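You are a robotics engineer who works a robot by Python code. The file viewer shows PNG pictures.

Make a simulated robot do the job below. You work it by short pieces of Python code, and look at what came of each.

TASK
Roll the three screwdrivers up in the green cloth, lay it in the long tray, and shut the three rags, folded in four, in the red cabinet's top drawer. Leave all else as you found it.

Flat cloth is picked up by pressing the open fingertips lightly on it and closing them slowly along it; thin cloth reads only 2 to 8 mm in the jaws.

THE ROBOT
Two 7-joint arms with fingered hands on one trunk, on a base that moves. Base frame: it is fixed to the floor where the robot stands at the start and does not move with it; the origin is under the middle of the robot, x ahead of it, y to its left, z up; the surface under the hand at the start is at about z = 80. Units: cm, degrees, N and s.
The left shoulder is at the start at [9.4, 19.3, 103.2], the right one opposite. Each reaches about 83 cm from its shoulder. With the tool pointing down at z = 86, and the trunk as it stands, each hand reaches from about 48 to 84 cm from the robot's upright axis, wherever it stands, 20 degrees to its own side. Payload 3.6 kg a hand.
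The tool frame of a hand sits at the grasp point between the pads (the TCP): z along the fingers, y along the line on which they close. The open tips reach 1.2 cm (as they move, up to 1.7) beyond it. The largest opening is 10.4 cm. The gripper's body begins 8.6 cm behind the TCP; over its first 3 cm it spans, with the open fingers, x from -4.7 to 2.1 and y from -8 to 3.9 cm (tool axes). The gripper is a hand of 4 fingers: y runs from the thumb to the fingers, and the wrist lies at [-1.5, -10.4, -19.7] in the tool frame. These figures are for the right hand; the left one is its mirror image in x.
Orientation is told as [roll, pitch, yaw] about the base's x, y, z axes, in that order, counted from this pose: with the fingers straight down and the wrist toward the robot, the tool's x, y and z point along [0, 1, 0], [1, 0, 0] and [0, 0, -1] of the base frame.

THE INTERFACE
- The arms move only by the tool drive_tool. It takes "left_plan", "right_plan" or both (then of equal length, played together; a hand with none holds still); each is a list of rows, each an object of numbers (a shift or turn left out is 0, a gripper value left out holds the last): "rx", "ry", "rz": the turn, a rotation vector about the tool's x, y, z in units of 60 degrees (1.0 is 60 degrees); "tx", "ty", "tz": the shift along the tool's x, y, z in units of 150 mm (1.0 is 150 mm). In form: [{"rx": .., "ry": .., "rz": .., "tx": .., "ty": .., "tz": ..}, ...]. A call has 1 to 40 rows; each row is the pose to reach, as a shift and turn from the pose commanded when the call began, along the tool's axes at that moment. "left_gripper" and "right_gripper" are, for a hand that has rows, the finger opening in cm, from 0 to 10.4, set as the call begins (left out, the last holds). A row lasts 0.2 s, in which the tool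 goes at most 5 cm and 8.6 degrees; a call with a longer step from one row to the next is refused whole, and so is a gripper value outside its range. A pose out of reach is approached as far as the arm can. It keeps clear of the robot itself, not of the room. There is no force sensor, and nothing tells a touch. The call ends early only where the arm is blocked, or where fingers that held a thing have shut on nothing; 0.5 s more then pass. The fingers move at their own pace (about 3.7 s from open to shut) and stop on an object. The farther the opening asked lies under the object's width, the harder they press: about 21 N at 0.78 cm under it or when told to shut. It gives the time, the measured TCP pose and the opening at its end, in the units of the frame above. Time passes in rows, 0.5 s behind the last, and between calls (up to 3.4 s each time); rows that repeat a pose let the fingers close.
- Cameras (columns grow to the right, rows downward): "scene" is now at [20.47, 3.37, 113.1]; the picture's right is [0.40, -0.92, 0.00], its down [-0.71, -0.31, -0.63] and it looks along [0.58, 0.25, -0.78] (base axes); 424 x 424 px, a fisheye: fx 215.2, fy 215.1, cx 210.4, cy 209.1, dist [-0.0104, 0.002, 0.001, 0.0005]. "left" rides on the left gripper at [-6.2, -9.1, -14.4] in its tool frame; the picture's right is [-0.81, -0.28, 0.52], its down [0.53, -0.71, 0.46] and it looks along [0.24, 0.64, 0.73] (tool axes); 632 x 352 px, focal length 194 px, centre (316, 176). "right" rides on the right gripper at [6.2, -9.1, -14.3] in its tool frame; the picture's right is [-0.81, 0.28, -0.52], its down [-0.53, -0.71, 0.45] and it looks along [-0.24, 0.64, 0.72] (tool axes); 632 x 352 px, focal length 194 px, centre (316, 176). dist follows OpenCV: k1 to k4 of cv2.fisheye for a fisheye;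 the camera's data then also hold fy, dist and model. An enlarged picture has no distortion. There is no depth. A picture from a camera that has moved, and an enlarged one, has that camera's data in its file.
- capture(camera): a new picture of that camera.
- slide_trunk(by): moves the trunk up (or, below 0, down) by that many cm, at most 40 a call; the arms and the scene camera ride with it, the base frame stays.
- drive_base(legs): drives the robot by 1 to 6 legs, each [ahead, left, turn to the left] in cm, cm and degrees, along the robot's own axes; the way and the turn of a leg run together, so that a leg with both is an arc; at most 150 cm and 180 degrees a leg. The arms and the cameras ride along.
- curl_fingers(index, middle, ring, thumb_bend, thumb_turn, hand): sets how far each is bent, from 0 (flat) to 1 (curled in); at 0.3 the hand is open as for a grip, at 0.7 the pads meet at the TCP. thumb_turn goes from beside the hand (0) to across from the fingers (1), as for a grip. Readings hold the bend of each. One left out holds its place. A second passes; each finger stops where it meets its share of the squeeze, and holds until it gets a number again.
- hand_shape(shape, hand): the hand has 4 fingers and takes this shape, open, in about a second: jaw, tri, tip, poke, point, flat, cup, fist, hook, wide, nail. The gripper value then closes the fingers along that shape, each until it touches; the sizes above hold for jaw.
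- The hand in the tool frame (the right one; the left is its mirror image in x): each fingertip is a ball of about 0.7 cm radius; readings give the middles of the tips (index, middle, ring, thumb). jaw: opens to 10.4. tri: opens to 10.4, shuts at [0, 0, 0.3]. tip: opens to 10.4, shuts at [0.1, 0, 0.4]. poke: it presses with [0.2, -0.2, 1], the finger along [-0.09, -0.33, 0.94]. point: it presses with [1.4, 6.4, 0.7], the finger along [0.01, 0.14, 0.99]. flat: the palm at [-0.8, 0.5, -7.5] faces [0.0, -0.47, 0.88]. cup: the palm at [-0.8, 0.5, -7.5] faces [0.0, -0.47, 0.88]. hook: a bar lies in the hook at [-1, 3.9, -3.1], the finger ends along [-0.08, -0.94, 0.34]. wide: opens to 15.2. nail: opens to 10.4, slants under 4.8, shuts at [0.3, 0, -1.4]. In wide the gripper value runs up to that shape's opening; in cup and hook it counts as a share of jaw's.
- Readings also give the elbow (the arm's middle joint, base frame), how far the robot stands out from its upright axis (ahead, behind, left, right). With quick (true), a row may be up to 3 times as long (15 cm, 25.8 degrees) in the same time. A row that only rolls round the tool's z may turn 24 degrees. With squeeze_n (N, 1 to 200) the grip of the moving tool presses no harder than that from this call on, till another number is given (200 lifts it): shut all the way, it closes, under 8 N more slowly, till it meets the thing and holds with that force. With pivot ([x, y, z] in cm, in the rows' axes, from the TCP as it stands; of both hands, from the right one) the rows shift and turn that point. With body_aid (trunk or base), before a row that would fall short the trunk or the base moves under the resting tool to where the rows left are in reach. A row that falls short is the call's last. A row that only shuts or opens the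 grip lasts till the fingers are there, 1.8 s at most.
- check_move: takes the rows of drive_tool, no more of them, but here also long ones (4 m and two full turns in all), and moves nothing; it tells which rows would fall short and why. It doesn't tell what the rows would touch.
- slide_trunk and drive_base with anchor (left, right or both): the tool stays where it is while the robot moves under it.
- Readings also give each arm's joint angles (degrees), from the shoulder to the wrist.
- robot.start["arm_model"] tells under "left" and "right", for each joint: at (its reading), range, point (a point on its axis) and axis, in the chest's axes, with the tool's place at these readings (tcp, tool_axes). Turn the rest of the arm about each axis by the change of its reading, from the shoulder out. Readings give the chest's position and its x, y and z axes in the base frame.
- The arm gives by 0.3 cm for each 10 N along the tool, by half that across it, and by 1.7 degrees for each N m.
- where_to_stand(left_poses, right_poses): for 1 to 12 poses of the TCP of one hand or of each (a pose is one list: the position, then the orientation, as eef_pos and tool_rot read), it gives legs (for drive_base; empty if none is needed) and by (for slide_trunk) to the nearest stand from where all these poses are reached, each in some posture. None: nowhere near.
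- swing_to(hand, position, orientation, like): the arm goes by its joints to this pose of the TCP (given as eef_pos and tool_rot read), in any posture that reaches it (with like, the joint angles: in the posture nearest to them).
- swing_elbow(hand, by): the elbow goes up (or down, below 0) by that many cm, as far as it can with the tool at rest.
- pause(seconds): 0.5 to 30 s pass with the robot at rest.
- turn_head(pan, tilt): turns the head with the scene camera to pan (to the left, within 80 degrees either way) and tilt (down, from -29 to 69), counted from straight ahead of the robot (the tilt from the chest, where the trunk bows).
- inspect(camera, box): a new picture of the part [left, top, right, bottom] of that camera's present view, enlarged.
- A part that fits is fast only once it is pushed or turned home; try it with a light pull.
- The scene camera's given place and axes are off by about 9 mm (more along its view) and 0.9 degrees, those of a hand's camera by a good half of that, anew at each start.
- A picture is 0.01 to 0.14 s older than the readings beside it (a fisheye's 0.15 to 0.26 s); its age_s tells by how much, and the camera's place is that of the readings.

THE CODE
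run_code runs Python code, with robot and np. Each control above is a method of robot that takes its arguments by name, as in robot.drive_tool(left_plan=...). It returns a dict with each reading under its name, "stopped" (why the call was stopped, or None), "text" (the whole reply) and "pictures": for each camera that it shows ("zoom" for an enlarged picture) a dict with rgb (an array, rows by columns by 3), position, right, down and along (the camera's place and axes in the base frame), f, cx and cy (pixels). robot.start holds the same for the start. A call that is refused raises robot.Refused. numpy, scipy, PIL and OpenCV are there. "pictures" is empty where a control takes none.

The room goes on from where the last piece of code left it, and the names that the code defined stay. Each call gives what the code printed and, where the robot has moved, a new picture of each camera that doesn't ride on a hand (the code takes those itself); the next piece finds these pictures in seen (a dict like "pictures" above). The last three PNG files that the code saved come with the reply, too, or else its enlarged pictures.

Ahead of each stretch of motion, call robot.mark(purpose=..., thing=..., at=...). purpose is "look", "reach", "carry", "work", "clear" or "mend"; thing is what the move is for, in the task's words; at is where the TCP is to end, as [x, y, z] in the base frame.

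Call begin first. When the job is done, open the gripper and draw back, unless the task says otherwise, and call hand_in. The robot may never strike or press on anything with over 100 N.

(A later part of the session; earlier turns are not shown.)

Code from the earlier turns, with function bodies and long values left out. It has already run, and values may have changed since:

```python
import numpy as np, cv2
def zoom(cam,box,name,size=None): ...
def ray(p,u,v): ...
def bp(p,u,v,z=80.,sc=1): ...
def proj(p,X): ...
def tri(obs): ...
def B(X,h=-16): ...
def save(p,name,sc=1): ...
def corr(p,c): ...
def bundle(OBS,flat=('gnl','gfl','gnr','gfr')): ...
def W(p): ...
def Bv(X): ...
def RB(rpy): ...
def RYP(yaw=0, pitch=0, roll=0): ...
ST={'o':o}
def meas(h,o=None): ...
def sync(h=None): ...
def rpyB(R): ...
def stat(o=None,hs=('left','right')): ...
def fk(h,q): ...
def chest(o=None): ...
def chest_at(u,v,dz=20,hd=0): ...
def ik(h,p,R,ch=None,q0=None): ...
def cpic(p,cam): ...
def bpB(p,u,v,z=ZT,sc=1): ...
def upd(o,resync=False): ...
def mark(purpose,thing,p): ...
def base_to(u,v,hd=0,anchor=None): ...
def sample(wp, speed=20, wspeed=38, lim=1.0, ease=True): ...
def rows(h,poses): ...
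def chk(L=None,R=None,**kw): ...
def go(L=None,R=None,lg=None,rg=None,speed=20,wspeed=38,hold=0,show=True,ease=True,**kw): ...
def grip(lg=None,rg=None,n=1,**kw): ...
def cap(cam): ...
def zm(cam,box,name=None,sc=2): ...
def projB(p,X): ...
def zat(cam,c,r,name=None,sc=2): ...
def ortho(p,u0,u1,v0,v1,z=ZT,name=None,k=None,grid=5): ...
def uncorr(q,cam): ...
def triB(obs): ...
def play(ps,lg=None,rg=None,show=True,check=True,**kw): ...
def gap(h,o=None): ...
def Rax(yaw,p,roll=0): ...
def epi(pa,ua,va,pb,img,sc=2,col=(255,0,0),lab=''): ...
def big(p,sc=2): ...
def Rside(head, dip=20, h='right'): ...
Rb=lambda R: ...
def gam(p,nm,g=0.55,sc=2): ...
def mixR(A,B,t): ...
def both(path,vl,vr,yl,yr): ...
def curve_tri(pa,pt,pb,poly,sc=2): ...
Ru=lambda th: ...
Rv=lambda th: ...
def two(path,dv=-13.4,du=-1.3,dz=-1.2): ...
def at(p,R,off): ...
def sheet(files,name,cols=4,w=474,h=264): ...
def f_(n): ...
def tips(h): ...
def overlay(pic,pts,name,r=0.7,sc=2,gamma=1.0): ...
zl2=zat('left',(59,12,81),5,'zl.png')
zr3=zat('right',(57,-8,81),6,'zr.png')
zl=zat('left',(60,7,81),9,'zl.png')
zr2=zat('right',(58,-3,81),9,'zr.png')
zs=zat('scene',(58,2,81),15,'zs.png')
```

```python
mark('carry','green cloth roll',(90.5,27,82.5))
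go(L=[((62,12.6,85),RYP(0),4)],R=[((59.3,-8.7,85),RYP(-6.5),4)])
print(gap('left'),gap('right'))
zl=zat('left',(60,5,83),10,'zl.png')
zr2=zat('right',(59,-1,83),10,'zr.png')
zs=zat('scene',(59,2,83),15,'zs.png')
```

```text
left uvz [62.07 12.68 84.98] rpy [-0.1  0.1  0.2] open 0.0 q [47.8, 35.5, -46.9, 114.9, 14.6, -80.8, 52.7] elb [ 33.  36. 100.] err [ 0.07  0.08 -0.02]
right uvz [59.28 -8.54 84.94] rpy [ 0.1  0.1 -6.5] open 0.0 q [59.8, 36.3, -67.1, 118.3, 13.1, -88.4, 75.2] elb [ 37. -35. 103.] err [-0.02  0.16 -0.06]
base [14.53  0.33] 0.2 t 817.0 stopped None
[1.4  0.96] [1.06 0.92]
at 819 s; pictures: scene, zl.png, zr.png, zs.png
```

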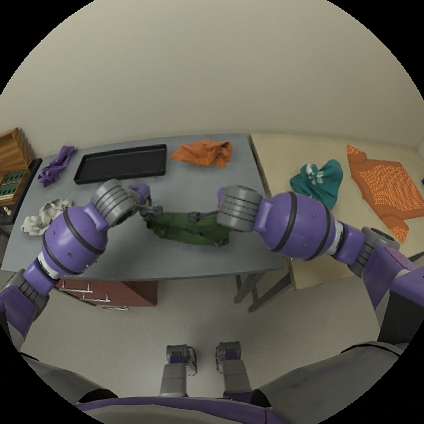

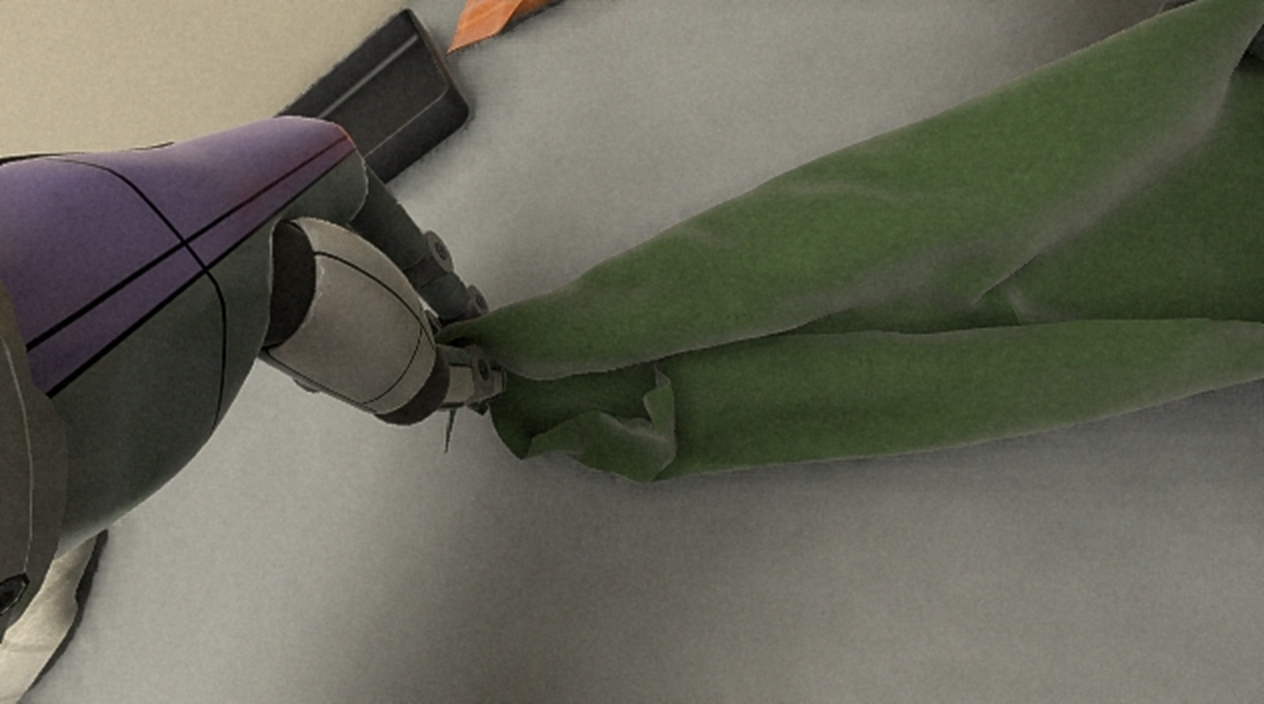

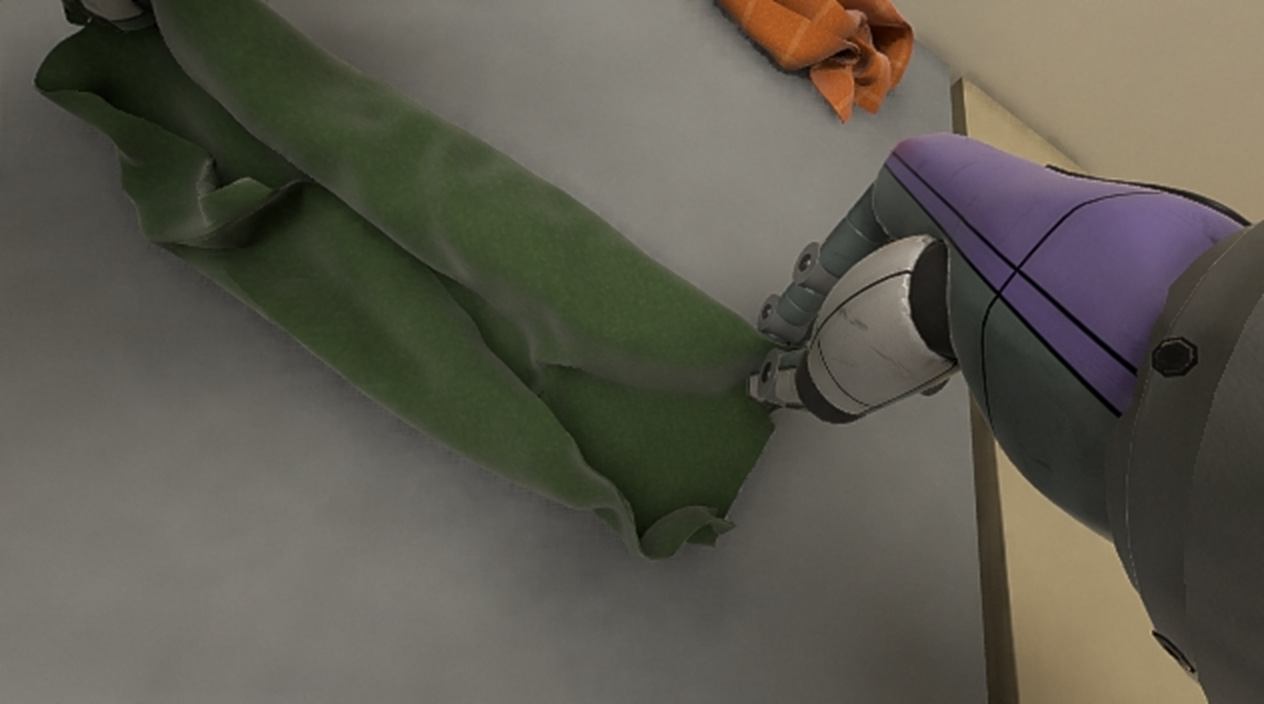

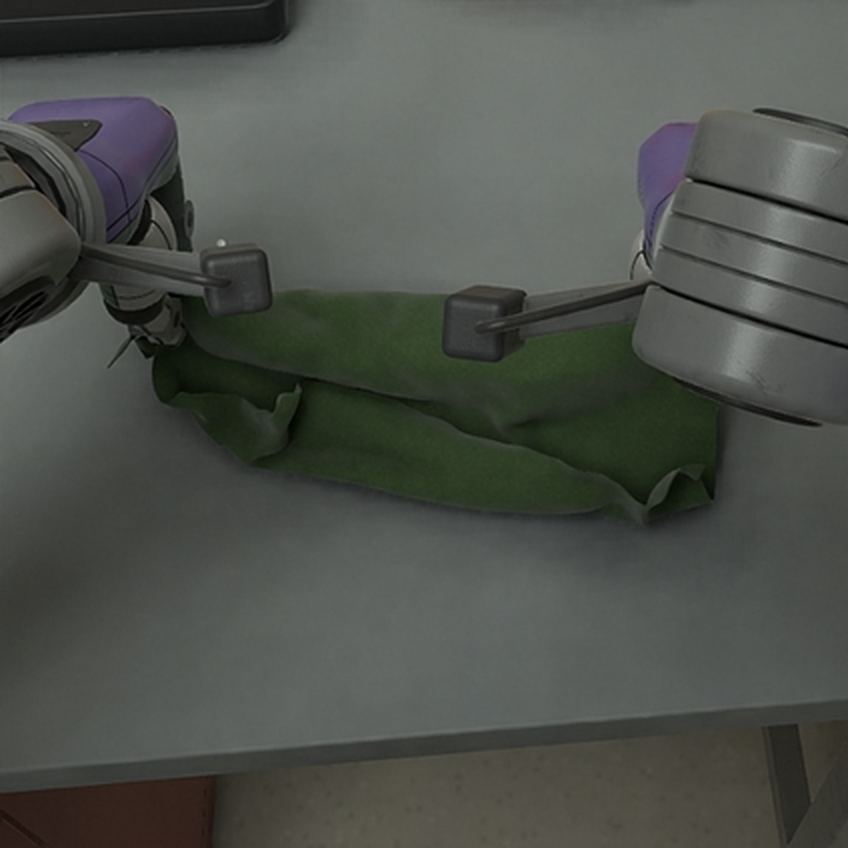

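```python
go(L=[((63,14,89),RYP(0,-3),7),((66,17,94),RYP(-2,-10),9)],R=[((61.6,-7.45,89),RYP(-3,-3),7),((66,-4.55,94),RYP(2,-10),9)])
print(gap('left'),gap('right'))
zl=zat('left',(65,7,90),12,'zl.png')
zr2=zat('right',(65,5,90),12,'zr.png')
zs=zat('scene',(65,6,90),15,'zs.png')
```

```text
left uvz [66.13 17.02 94.  ] rpy [-0.2 -9.8 -1.8] open 0.0 q [52.6, 43.5, -39.9, 120.8, 20.6, -77.8, 48.7] elb [ 34.  40. 104.] err [0.13 0.02 0.  ]
right uvz [66.01 -4.39 93.97] rpy [  0.1 -10.1   1.9] open 0.0 q [70.9, 30.8, -65.2, 116.0, 14.7, -87.1, 66.6] elb [ 42. -33. 106.] err [ 0.01  0.16 -0.03]
base [14.53  0.33] 0.2 t 824.9 stopped None
[1.4  0.96] [1.06 0.92]
at 827 s; pictures: scene, zl.png, zr.png, zs.png
```

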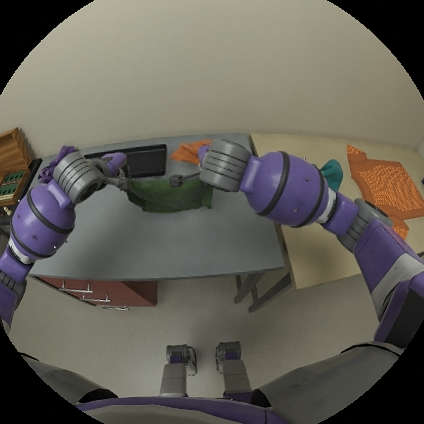

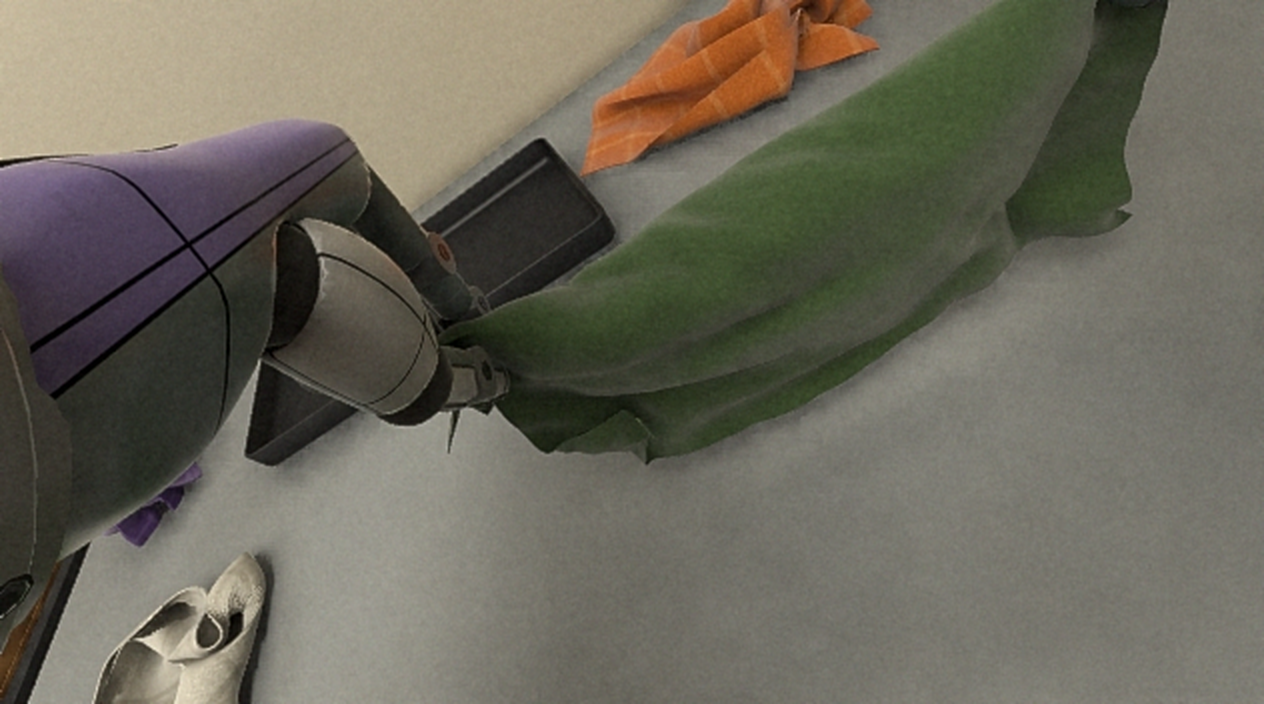

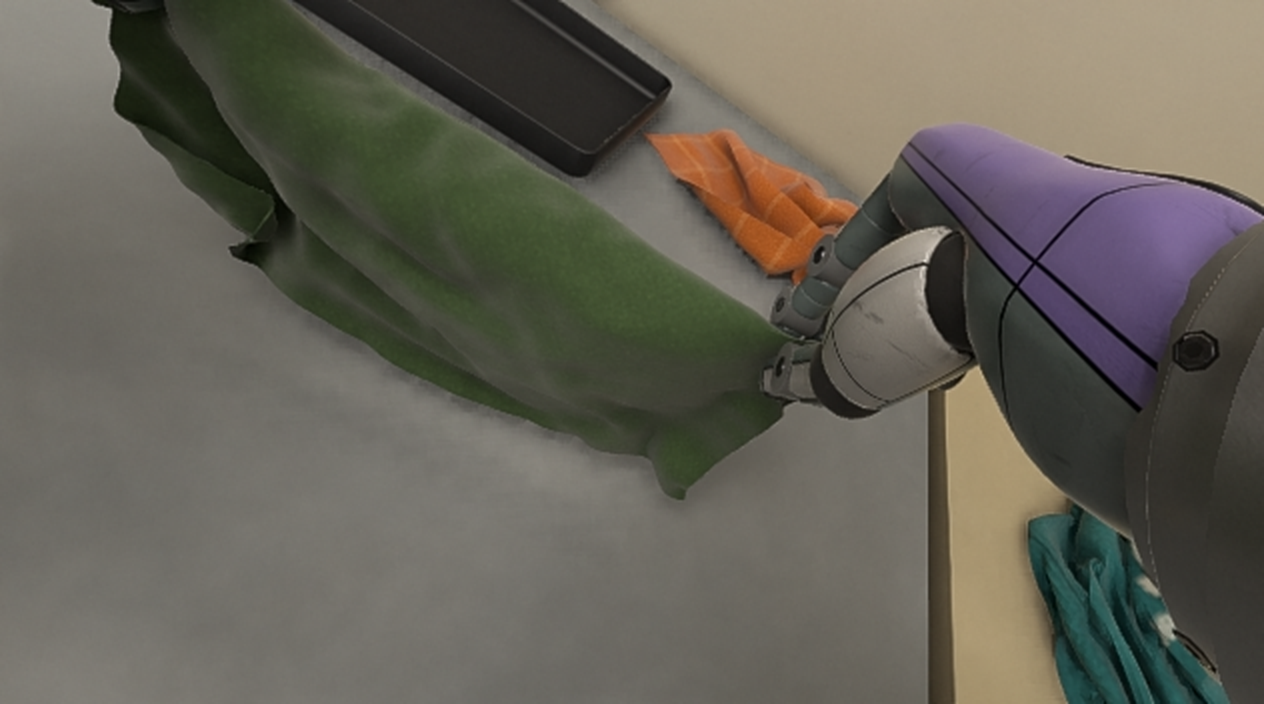

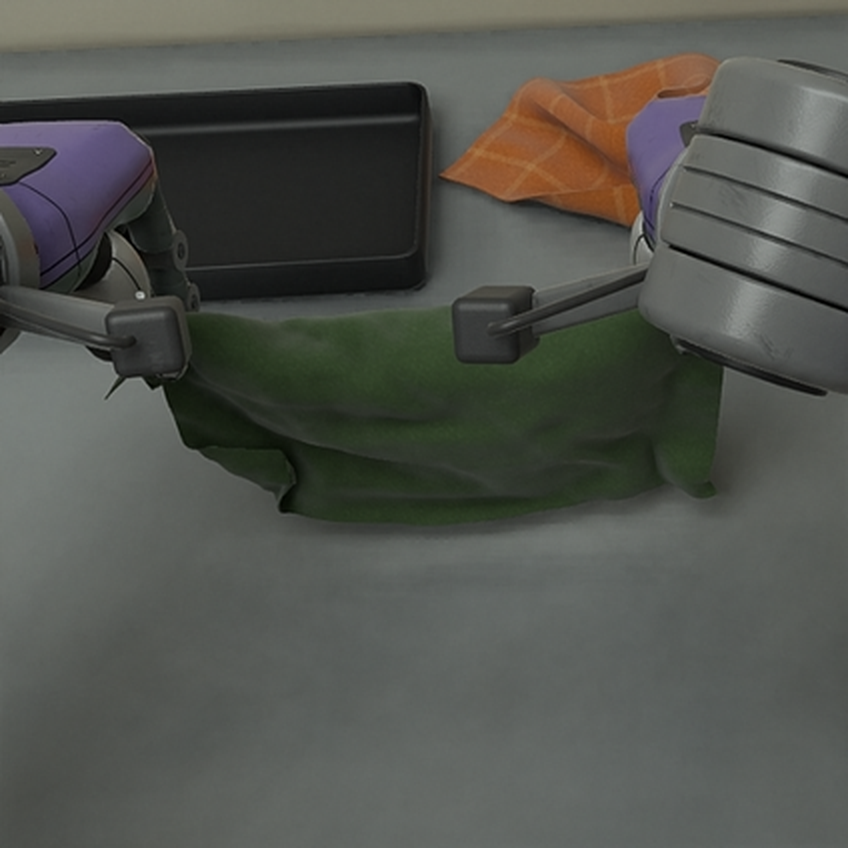

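```python
stat()
print('tail L',triB([(zs,279,512,2),(zl,648,463,2),(zr2,232,249,2)]))
print('tail R',triB([(zs,716,494,2),(zl,1131,215,2),(zr2,683,498,2)]))
print('tail LL',triB([(zs,187,446,2),(zl,551,452,2),(zr2,116,108,2)]))
for pt in [(400,524),(520,512),(600,500)]:
    print('edge',curve_tri(zs,pt,zl,[(660,460),(760,425),(850,375),(940,315),(1015,255)]),curve_tri(zs,pt,zr2,[(265,275),(380,355),(480,405),(580,438),(650,457)]))
for pt in [(300,320),(400,311),(600,313)]:
    print('top',curve_tri(zs,pt,zl,[(480,315),(580,275),(650,220),(760,150),(880,75),(990,5)]))
# tray far wall
for p in [(200,86),(410,82),(200,130),(410,122)]: print(np.round(bpB(zs,*p,83,2),1),np.round(bpB(zs,*p,80.3,2),1))
ch=chest_at(21,17.5,dz=20,hd=0)
for u,z,pt in [(98,92,-35),(97,91,-30),(90.5,82.3,-25),(90.5,82.3,-15),(97.5,84.5,-40)]:
    print(u,z,pt,ik('left',np.array((u,37.5,z)),RYP(-2,pt),ch,ST['o']['left_joint angles'])[:2],ik('right',np.array((u,16,z)),RYP(8,pt),ch,ST['o']['right_joint angles'])[:2])
```

```text
left uvz [66.13 17.02 94.  ] rpy [-0.2 -9.8 -1.8] open 0.0 q [52.6, 43.5, -39.9, 120.8, 20.6, -77.8, 48.7] elb [ 34.  40. 104.] err [0.13 0.02 0.  ]
right uvz [66.01 -4.39 93.97] rpy [  0.1 -10.1   1.9] open 0.0 q [70.9, 30.8, -65.2, 116.0, 14.7, -87.1, 66.6] elb [ 42. -33. 106.] err [ 0.01  0.16 -0.03]
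base [14.53  0.33] 0.2 t 824.9 stopped None
tail L (array([63.85, 14.78, 84.07]), [0.24, 0.21, 0.13])
tail R (array([63.93, -5.56, 83.24]), [0.15, 0.22, 0.08])
tail LL (array([63.72, 17.22, 89.32]), [0.24, 0.23, 0.01])
edge (array([64.33,  9.82, 81.38]), 0.0) (array([63.97,  9.68, 81.91]), 0.03)
edge (array([64.5 ,  3.99, 81.55]), 0.02) (array([63.66,  3.87, 82.81]), 0.02)
edge (array([65.01,  0.06, 81.46]), 0.0) (array([64.61,  0.04, 82.04]), 0.0)
top (array([62.14, 10.3 , 98.53]), 0.0)
top (array([64.06,  7.07, 96.68]), 0.0)
top (array([65.35, -0.66, 94.96]), 0.25)
[96.2 23.3 83. ] [99.7 24.6 80.3]
[95.8 10.6 83. ] [99.3 11.2 80.3]
[92.1 22.7 83. ] [95.4 24.  80.3]
[92.  10.4 83. ] [95.4 11.  80.3]
98 92 -35 (array([ 71.,  22., -43.,  55.,   1., -22.,  45.]), 0.0) (array([ 82.,   6., -67.,  44., -13., -27.,  75.]), 0.0)
97 91 -30 (array([ 74.,  24., -51.,  56.,   9., -27.,  46.]), 0.0) (array([ 83.,   7., -69.,  46.,  -1., -30.,  66.]), 0.0)
90.5 82.3 -25 (array([ 61.,  27., -48.,  64.,   2., -28.,  51.]), 0.0) (array([ 71.,  10., -67.,  55.,  -9., -35.,  69.]), 0.0)
90.5 82.3 -15 (array([ 68.,  27., -53.,  60.,  21., -36.,  38.]), 0.0) (array([ 77.,   8., -70.,  50.,  13., -38.,  55.]), 0.0)
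97.5 84.5 -40 (array([ 65.,   7., -14.,  35.,  25.,   0., -10.]), 0.0) (array([ 78.,  -8., -55.,  11., -93., -17., 142.]), 0.42)
at 827 s; pictures: none, as the robot has not moved
```

```python
mark('carry','green cloth roll',(91.3,27.5,82.1))
base_to(21,17.5)
pl_,Rl_=meas('left'); pr_,Rr_=meas('right'); print(pl_,pr_,np.linalg.norm(pl_-pr_))
d=21.5
go(L=[((80,36.5,96.5),RYP(-2,-18),14),((92,38.5,96.5),RYP(-2,-28),14),((99,38.5,95.5),RYP(-2,-34),9)],
   R=[((80,36.5-d,96.5),RYP(4,-18),14),((92,38.5-d,96.5),RYP(6,-28),14),((99,38.5-d,95.5),RYP(6,-34),9)])
print(gap('left'),gap('right'))
zl=zat('left',(96,29,88),13,'zl.png')
zr2=zat('right',(96,27,88),13,'zr.png')
zs=zat('scene',(93,28,86),20,'zs.png')
```

```text
[72.66 34.12 93.95] [72.49 12.7  93.96] 21.41813717390007
left uvz [98.95 38.41 95.49] rpy [ -0.1 -33.8  -2.2] open 0.0 q [74.2, 22.4, -40.5, 55.3, 12.2, -25.8, 33.7] elb [ 51.  47. 107.] err [-0.05 -0.09 -0.01]
right uvz [98.97 16.96 95.57] rpy [  0.1 -33.9   6.1] open 0.0 q [85.1, 3.0, -64.0, 42.5, -5.5, -31.0, 66.2] elb [ 55.  -1. 110.] err [-0.03 -0.04  0.07]
base [20.92 17.98] -0.5 t 841.7 stopped None
[1.23 0.86] [1.27 1.13]
at 843 s; pictures: scene, zl.png, zr.png, zs.png
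```

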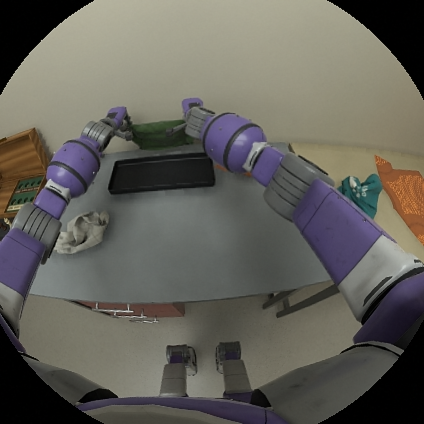

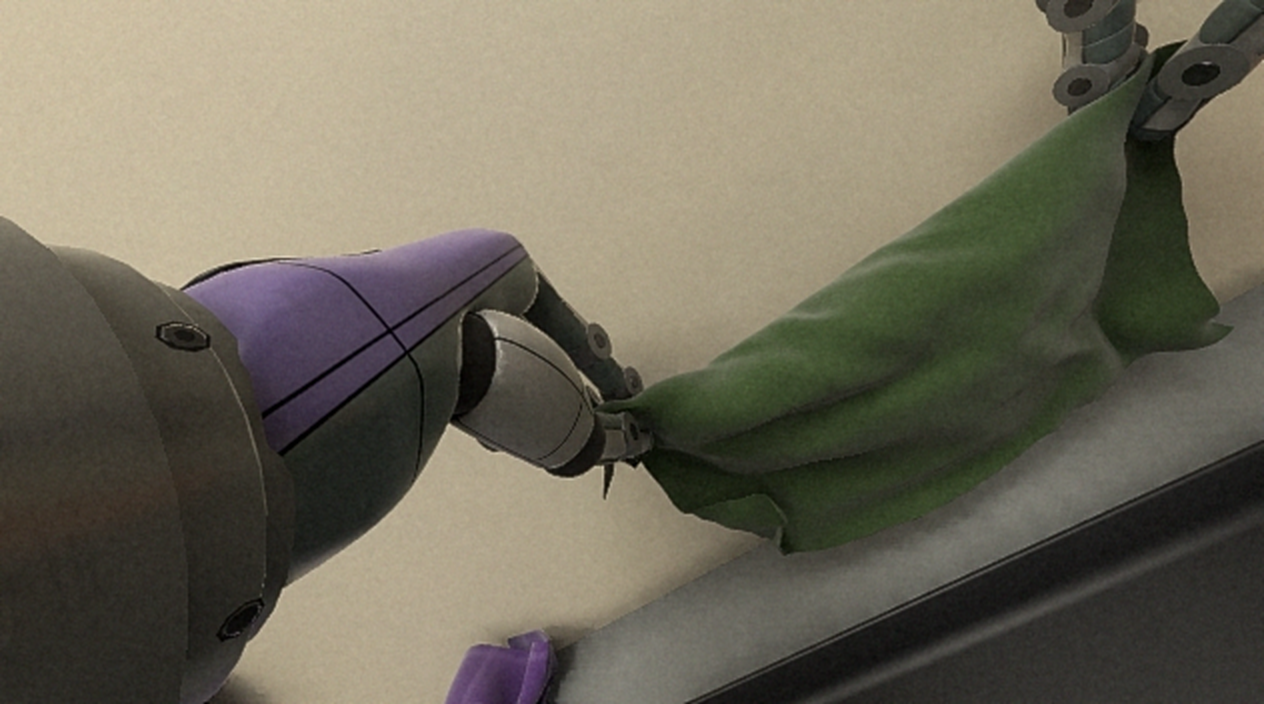

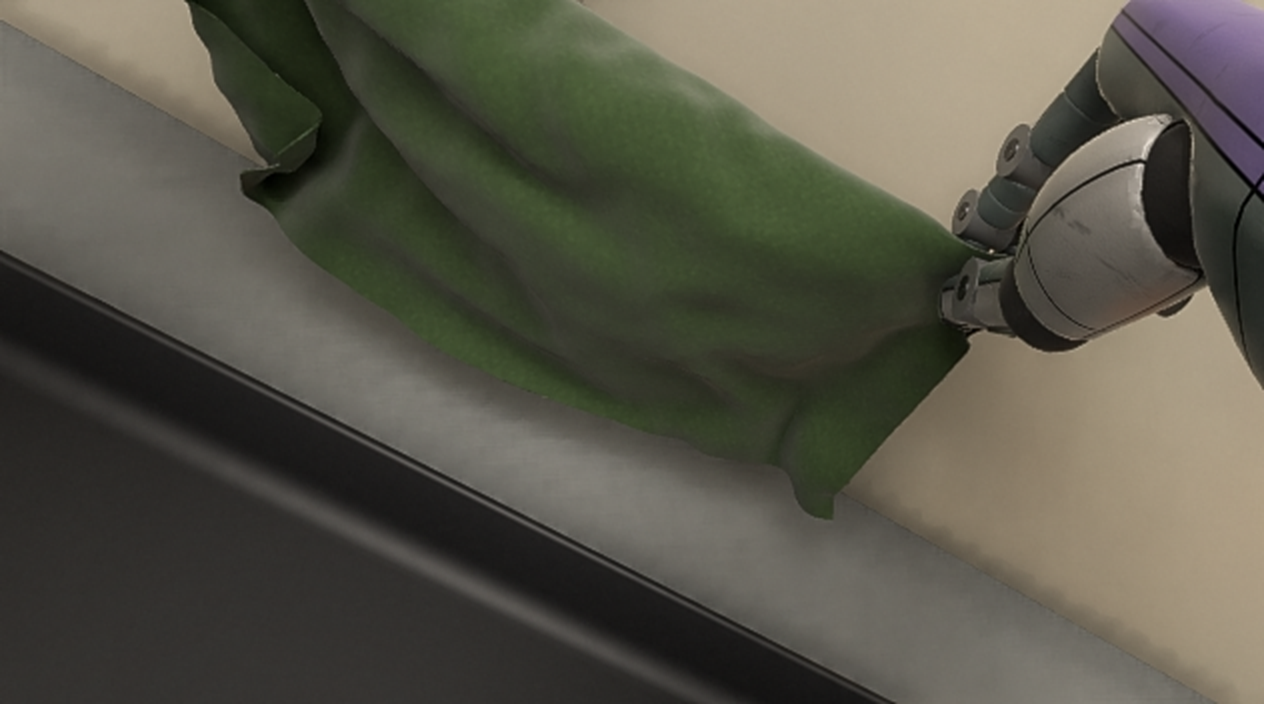

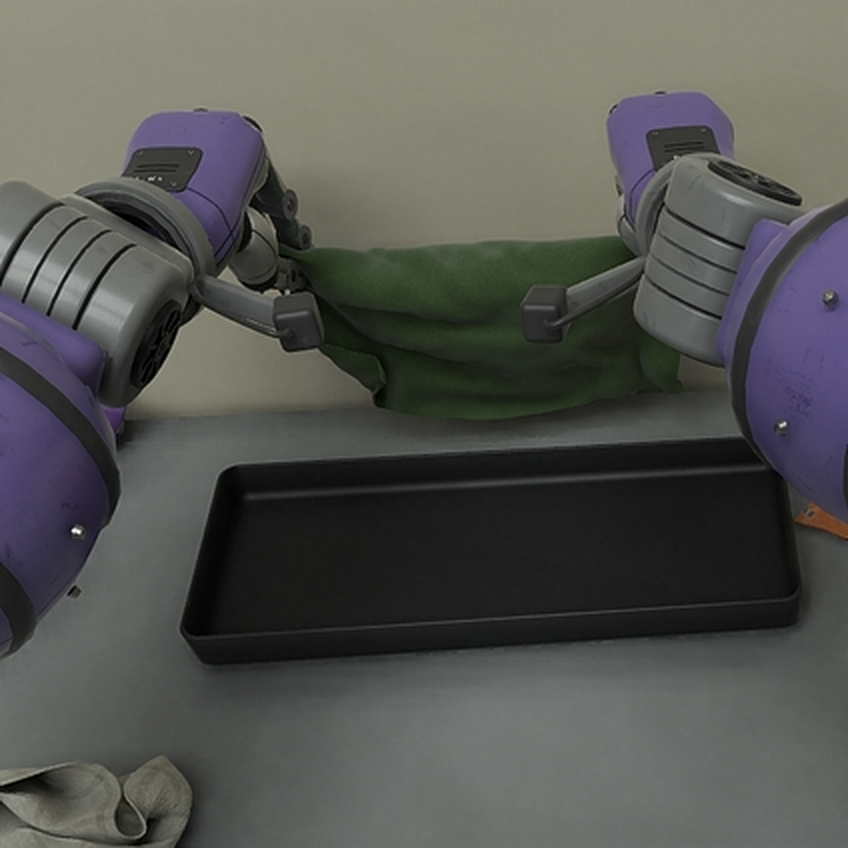

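```python
P=[(98.7,92.8,-33,7),(96.2,90,-30,7),(93.3,87,-26,6),(92,84.8,-23,5)]
go(L=[((u,38.5,z),RYP(-2,p),s) for u,z,p,s in P],R=[((u,38.5-d,z),RYP(6,p),s) for u,z,p,s in P])
print(gap('left'),gap('right'))
zl=zat('left',(92,29,82),13,'zl.png')
zr2=zat('right',(92,27,82),13,'zr.png')
zs=zat('scene',(91,28,82),17,'zs.png')
```

```text
left uvz [91.95 38.51 84.84] rpy [ -0.2 -22.9  -1.9] open 0.0 q [62.7, 25.1, -40.2, 62.9, 12.6, -31.6, 34.6] elb [ 47.  48. 103.] err [-0.05  0.01  0.04]
right uvz [92.02 17.02 84.85] rpy [  0.2 -23.    5.9] open 0.0 q [75.5, 6.6, -66.6, 51.4, -1.5, -37.8, 64.8] elb [ 52.  -3. 106.] err [0.02 0.02 0.05]
base [20.92 17.98] -0.5 t 845.7 stopped None
[1.36 0.99] [1.27 1.13]
at 848 s; pictures: scene, zl.png, zr.png, zs.png
```

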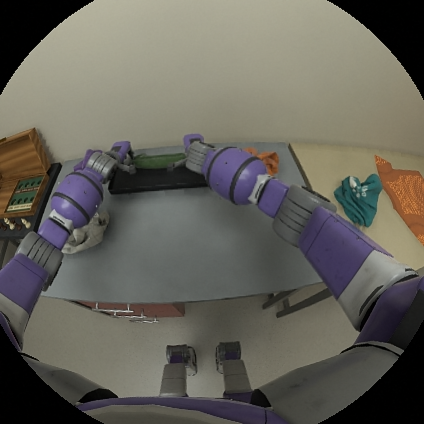

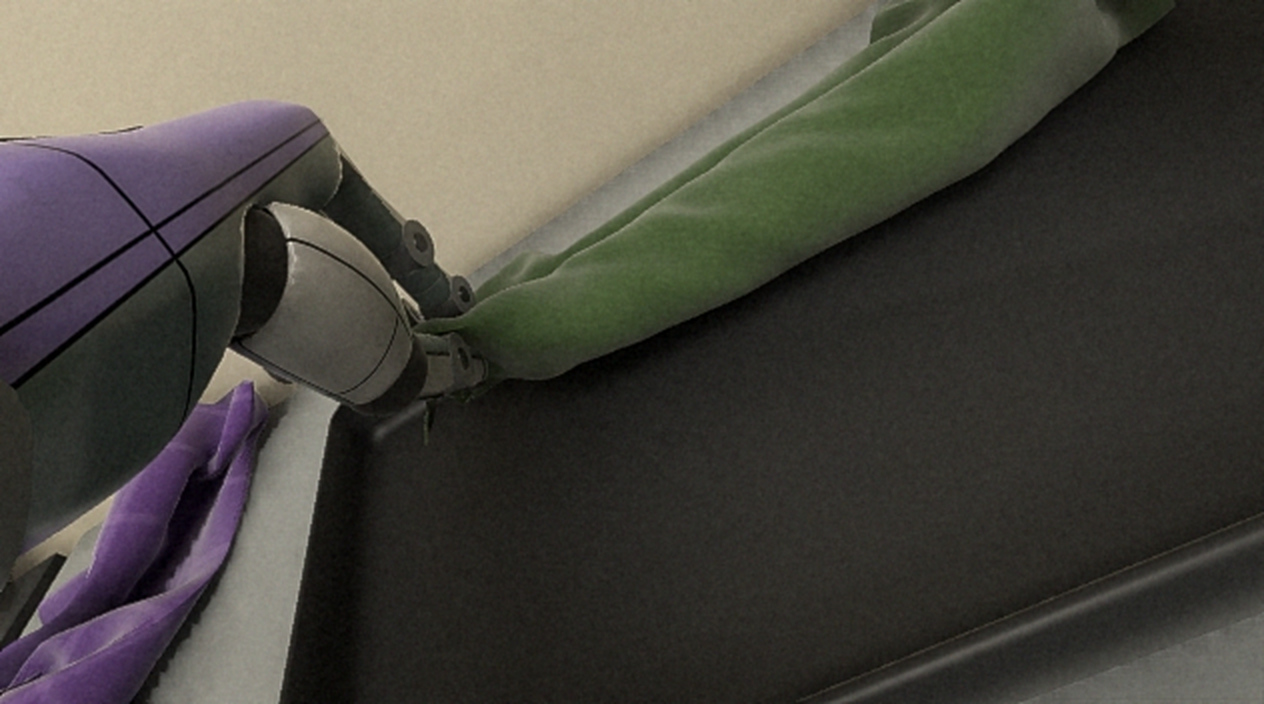

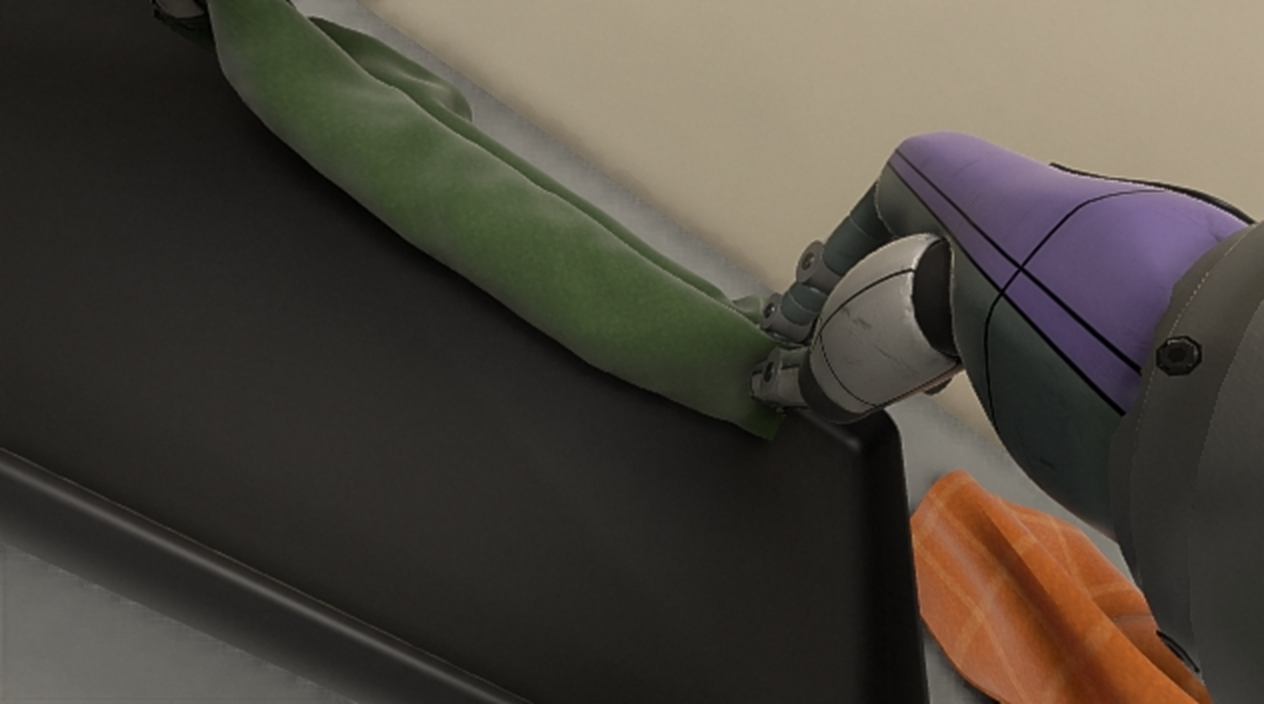

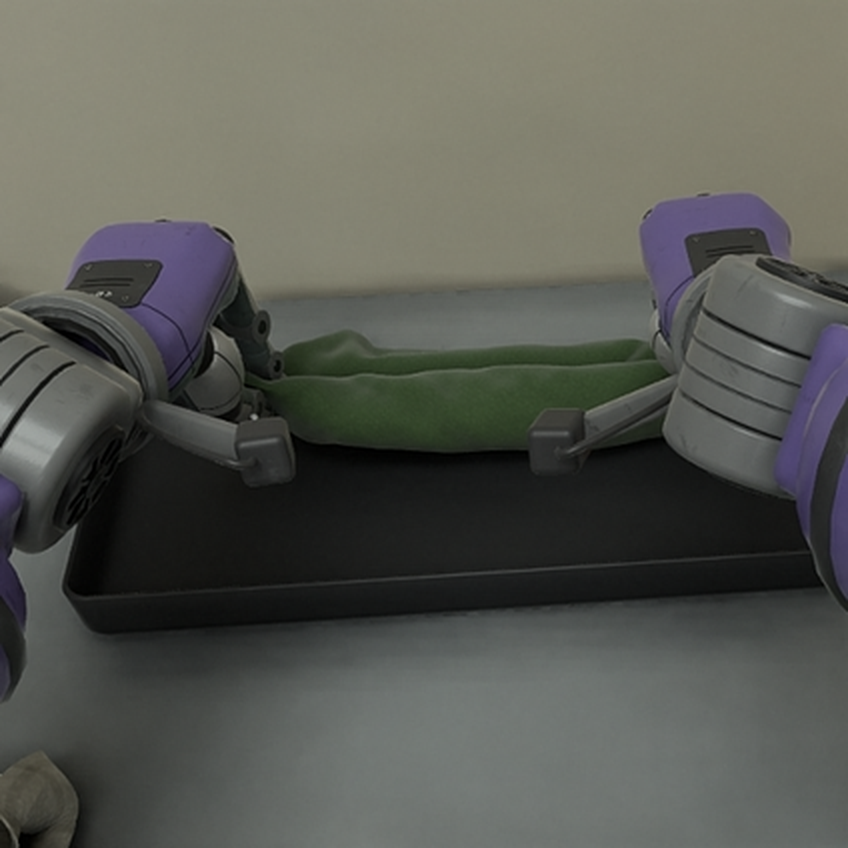

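```python
P=[(91.3,83.3,-22,4),(90.7,82.15,-20,3)]
go(L=[((u,38.5,z),RYP(-2,p),s) for u,z,p,s in P],R=[((u,38.5-d,z),RYP(6,p),s) for u,z,p,s in P])
print(gap('left'),gap('right'))
zl=zat('left',(93,29,82),11,'zl.png')
zr2=zat('right',(93,27,82),11,'zr.png')
zs=zat('scene',(92,28,82),14,'zs.png')
```

```text
left uvz [90.67 38.48 82.3 ] rpy [  0.1 -20.1  -1.9] open 0.0 q [62.1, 25.4, -42.5, 61.6, 13.4, -31.6, 35.7] elb [ 47.  48. 102.] err [-0.03 -0.02  0.15]
right uvz [90.73 17.02 82.2 ] rpy [  0.2 -20.1   5.9] open 0.0 q [74.1, 5.8, -66.9, 49.3, 0.0, -37.3, 63.6] elb [ 52.  -2. 105.] err [0.03 0.02 0.05]
base [20.92 17.98] -0.5 t 851.4 stopped None
[1.2  0.83] [1.05 0.91]
at 853 s; pictures: scene, zl.png, zr.png, zs.png
```

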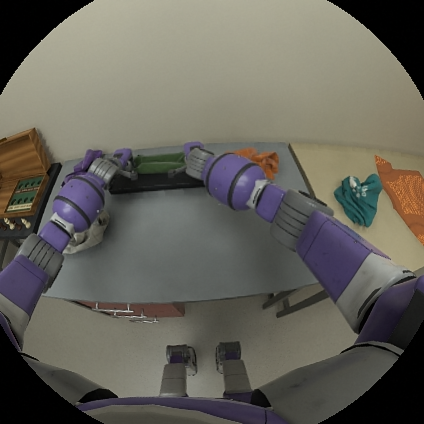

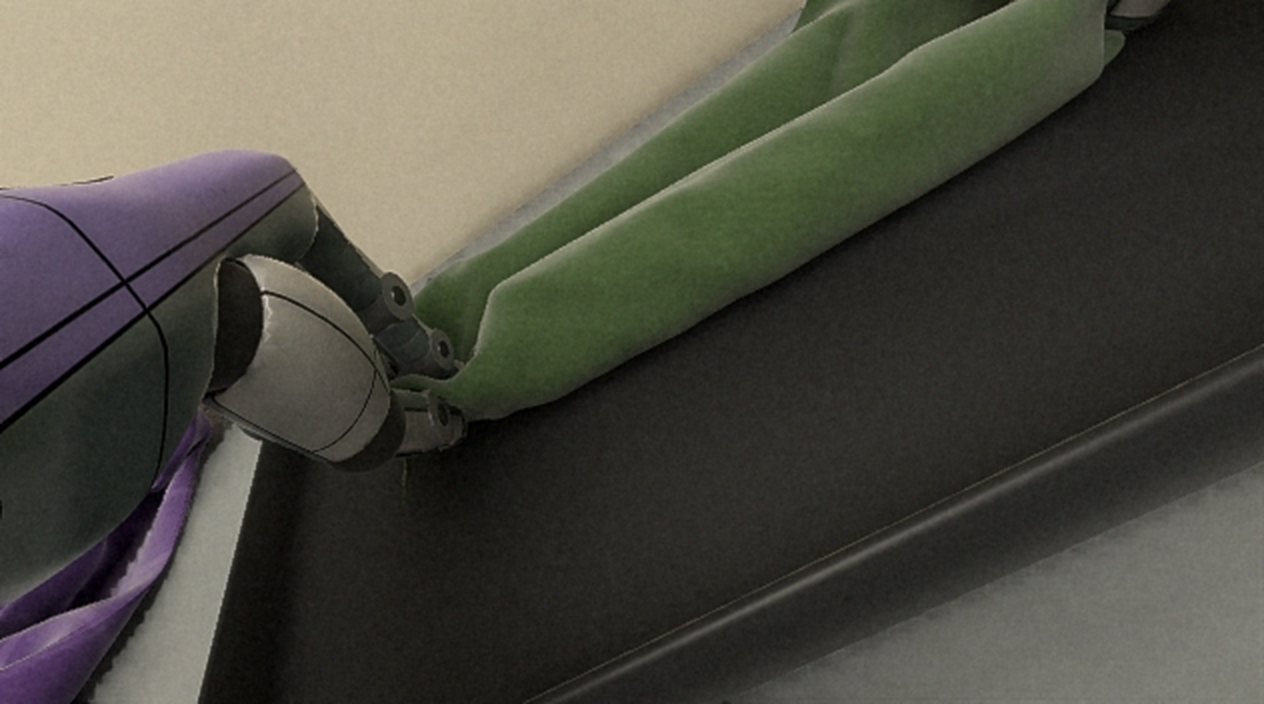

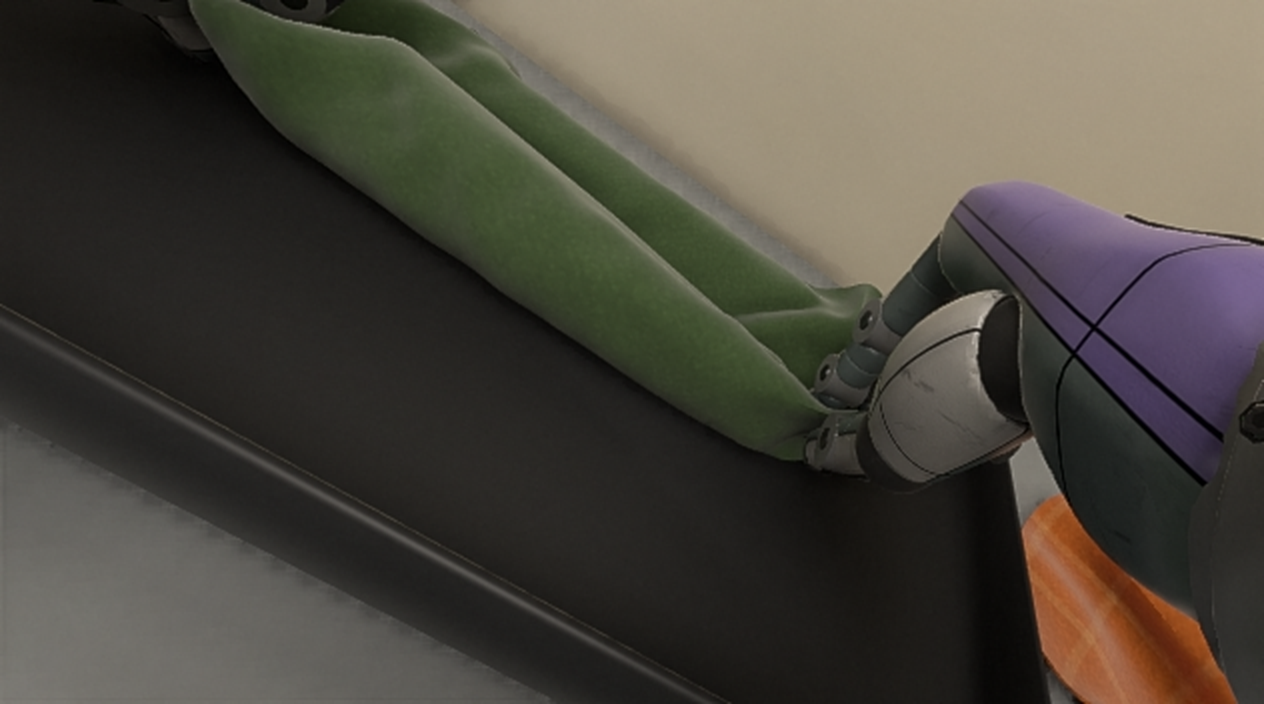

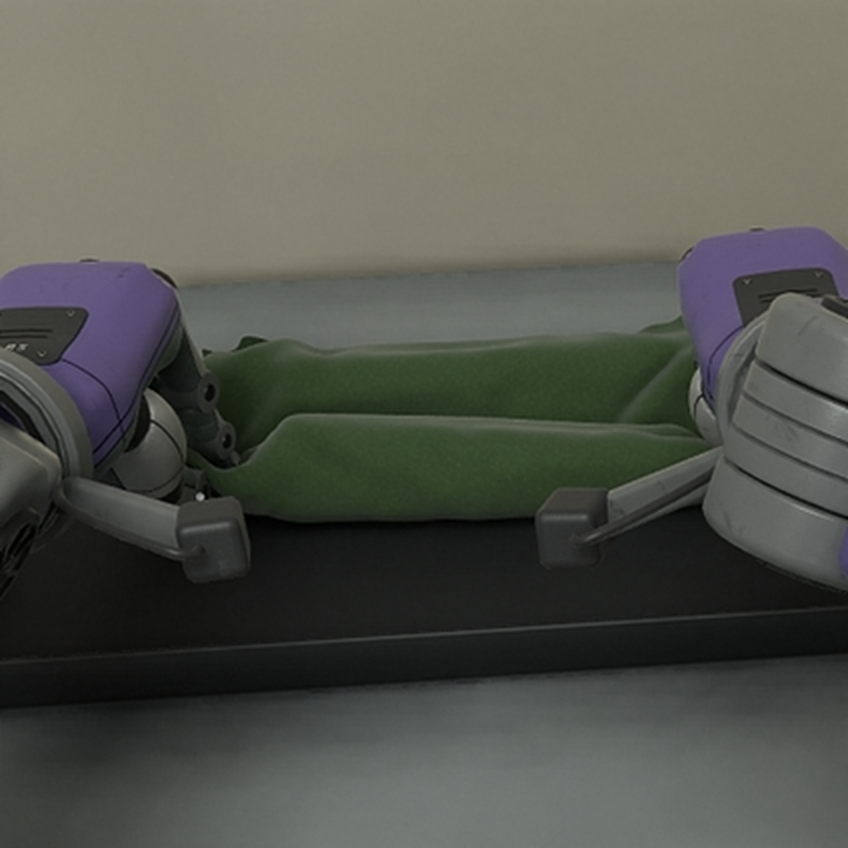

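```python
P=[(88.7,82.35,-18,3)]
go(L=[((u,38.5,z),RYP(-2,p),s) for u,z,p,s in P],R=[((u,38.5-d,z),RYP(6,p),s) for u,z,p,s in P])
print(gap('left'),gap('right'))
zl=zat('left',(94,29,82),10,'zl.png')
zr2=zat('right',(94,27,82),10,'zr.png')
zs=zat('scene',(92,28,82),14,'zs.png')
```

```text
left uvz [88.67 38.47 82.38] rpy [  0.1 -18.2  -2. ] open 0.0 q [59.5, 27.9, -42.1, 68.5, 13.9, -36.4, 36.4] elb [ 45.  50. 102.] err [-0.03 -0.03  0.03]
right uvz [88.7  16.96 82.41] rpy [  0.1 -18.2   5.9] open 0.0 q [72.4, 9.1, -66.7, 58.1, 2.1, -43.2, 62.1] elb [ 51.  -4. 104.] err [ 0.   -0.04  0.06]
base [20.92 17.98] -0.5 t 854.6 stopped None
[1.2  0.83] [1.05 0.91]
at 857 s; pictures: scene, zl.png, zr.png, zs.png
```

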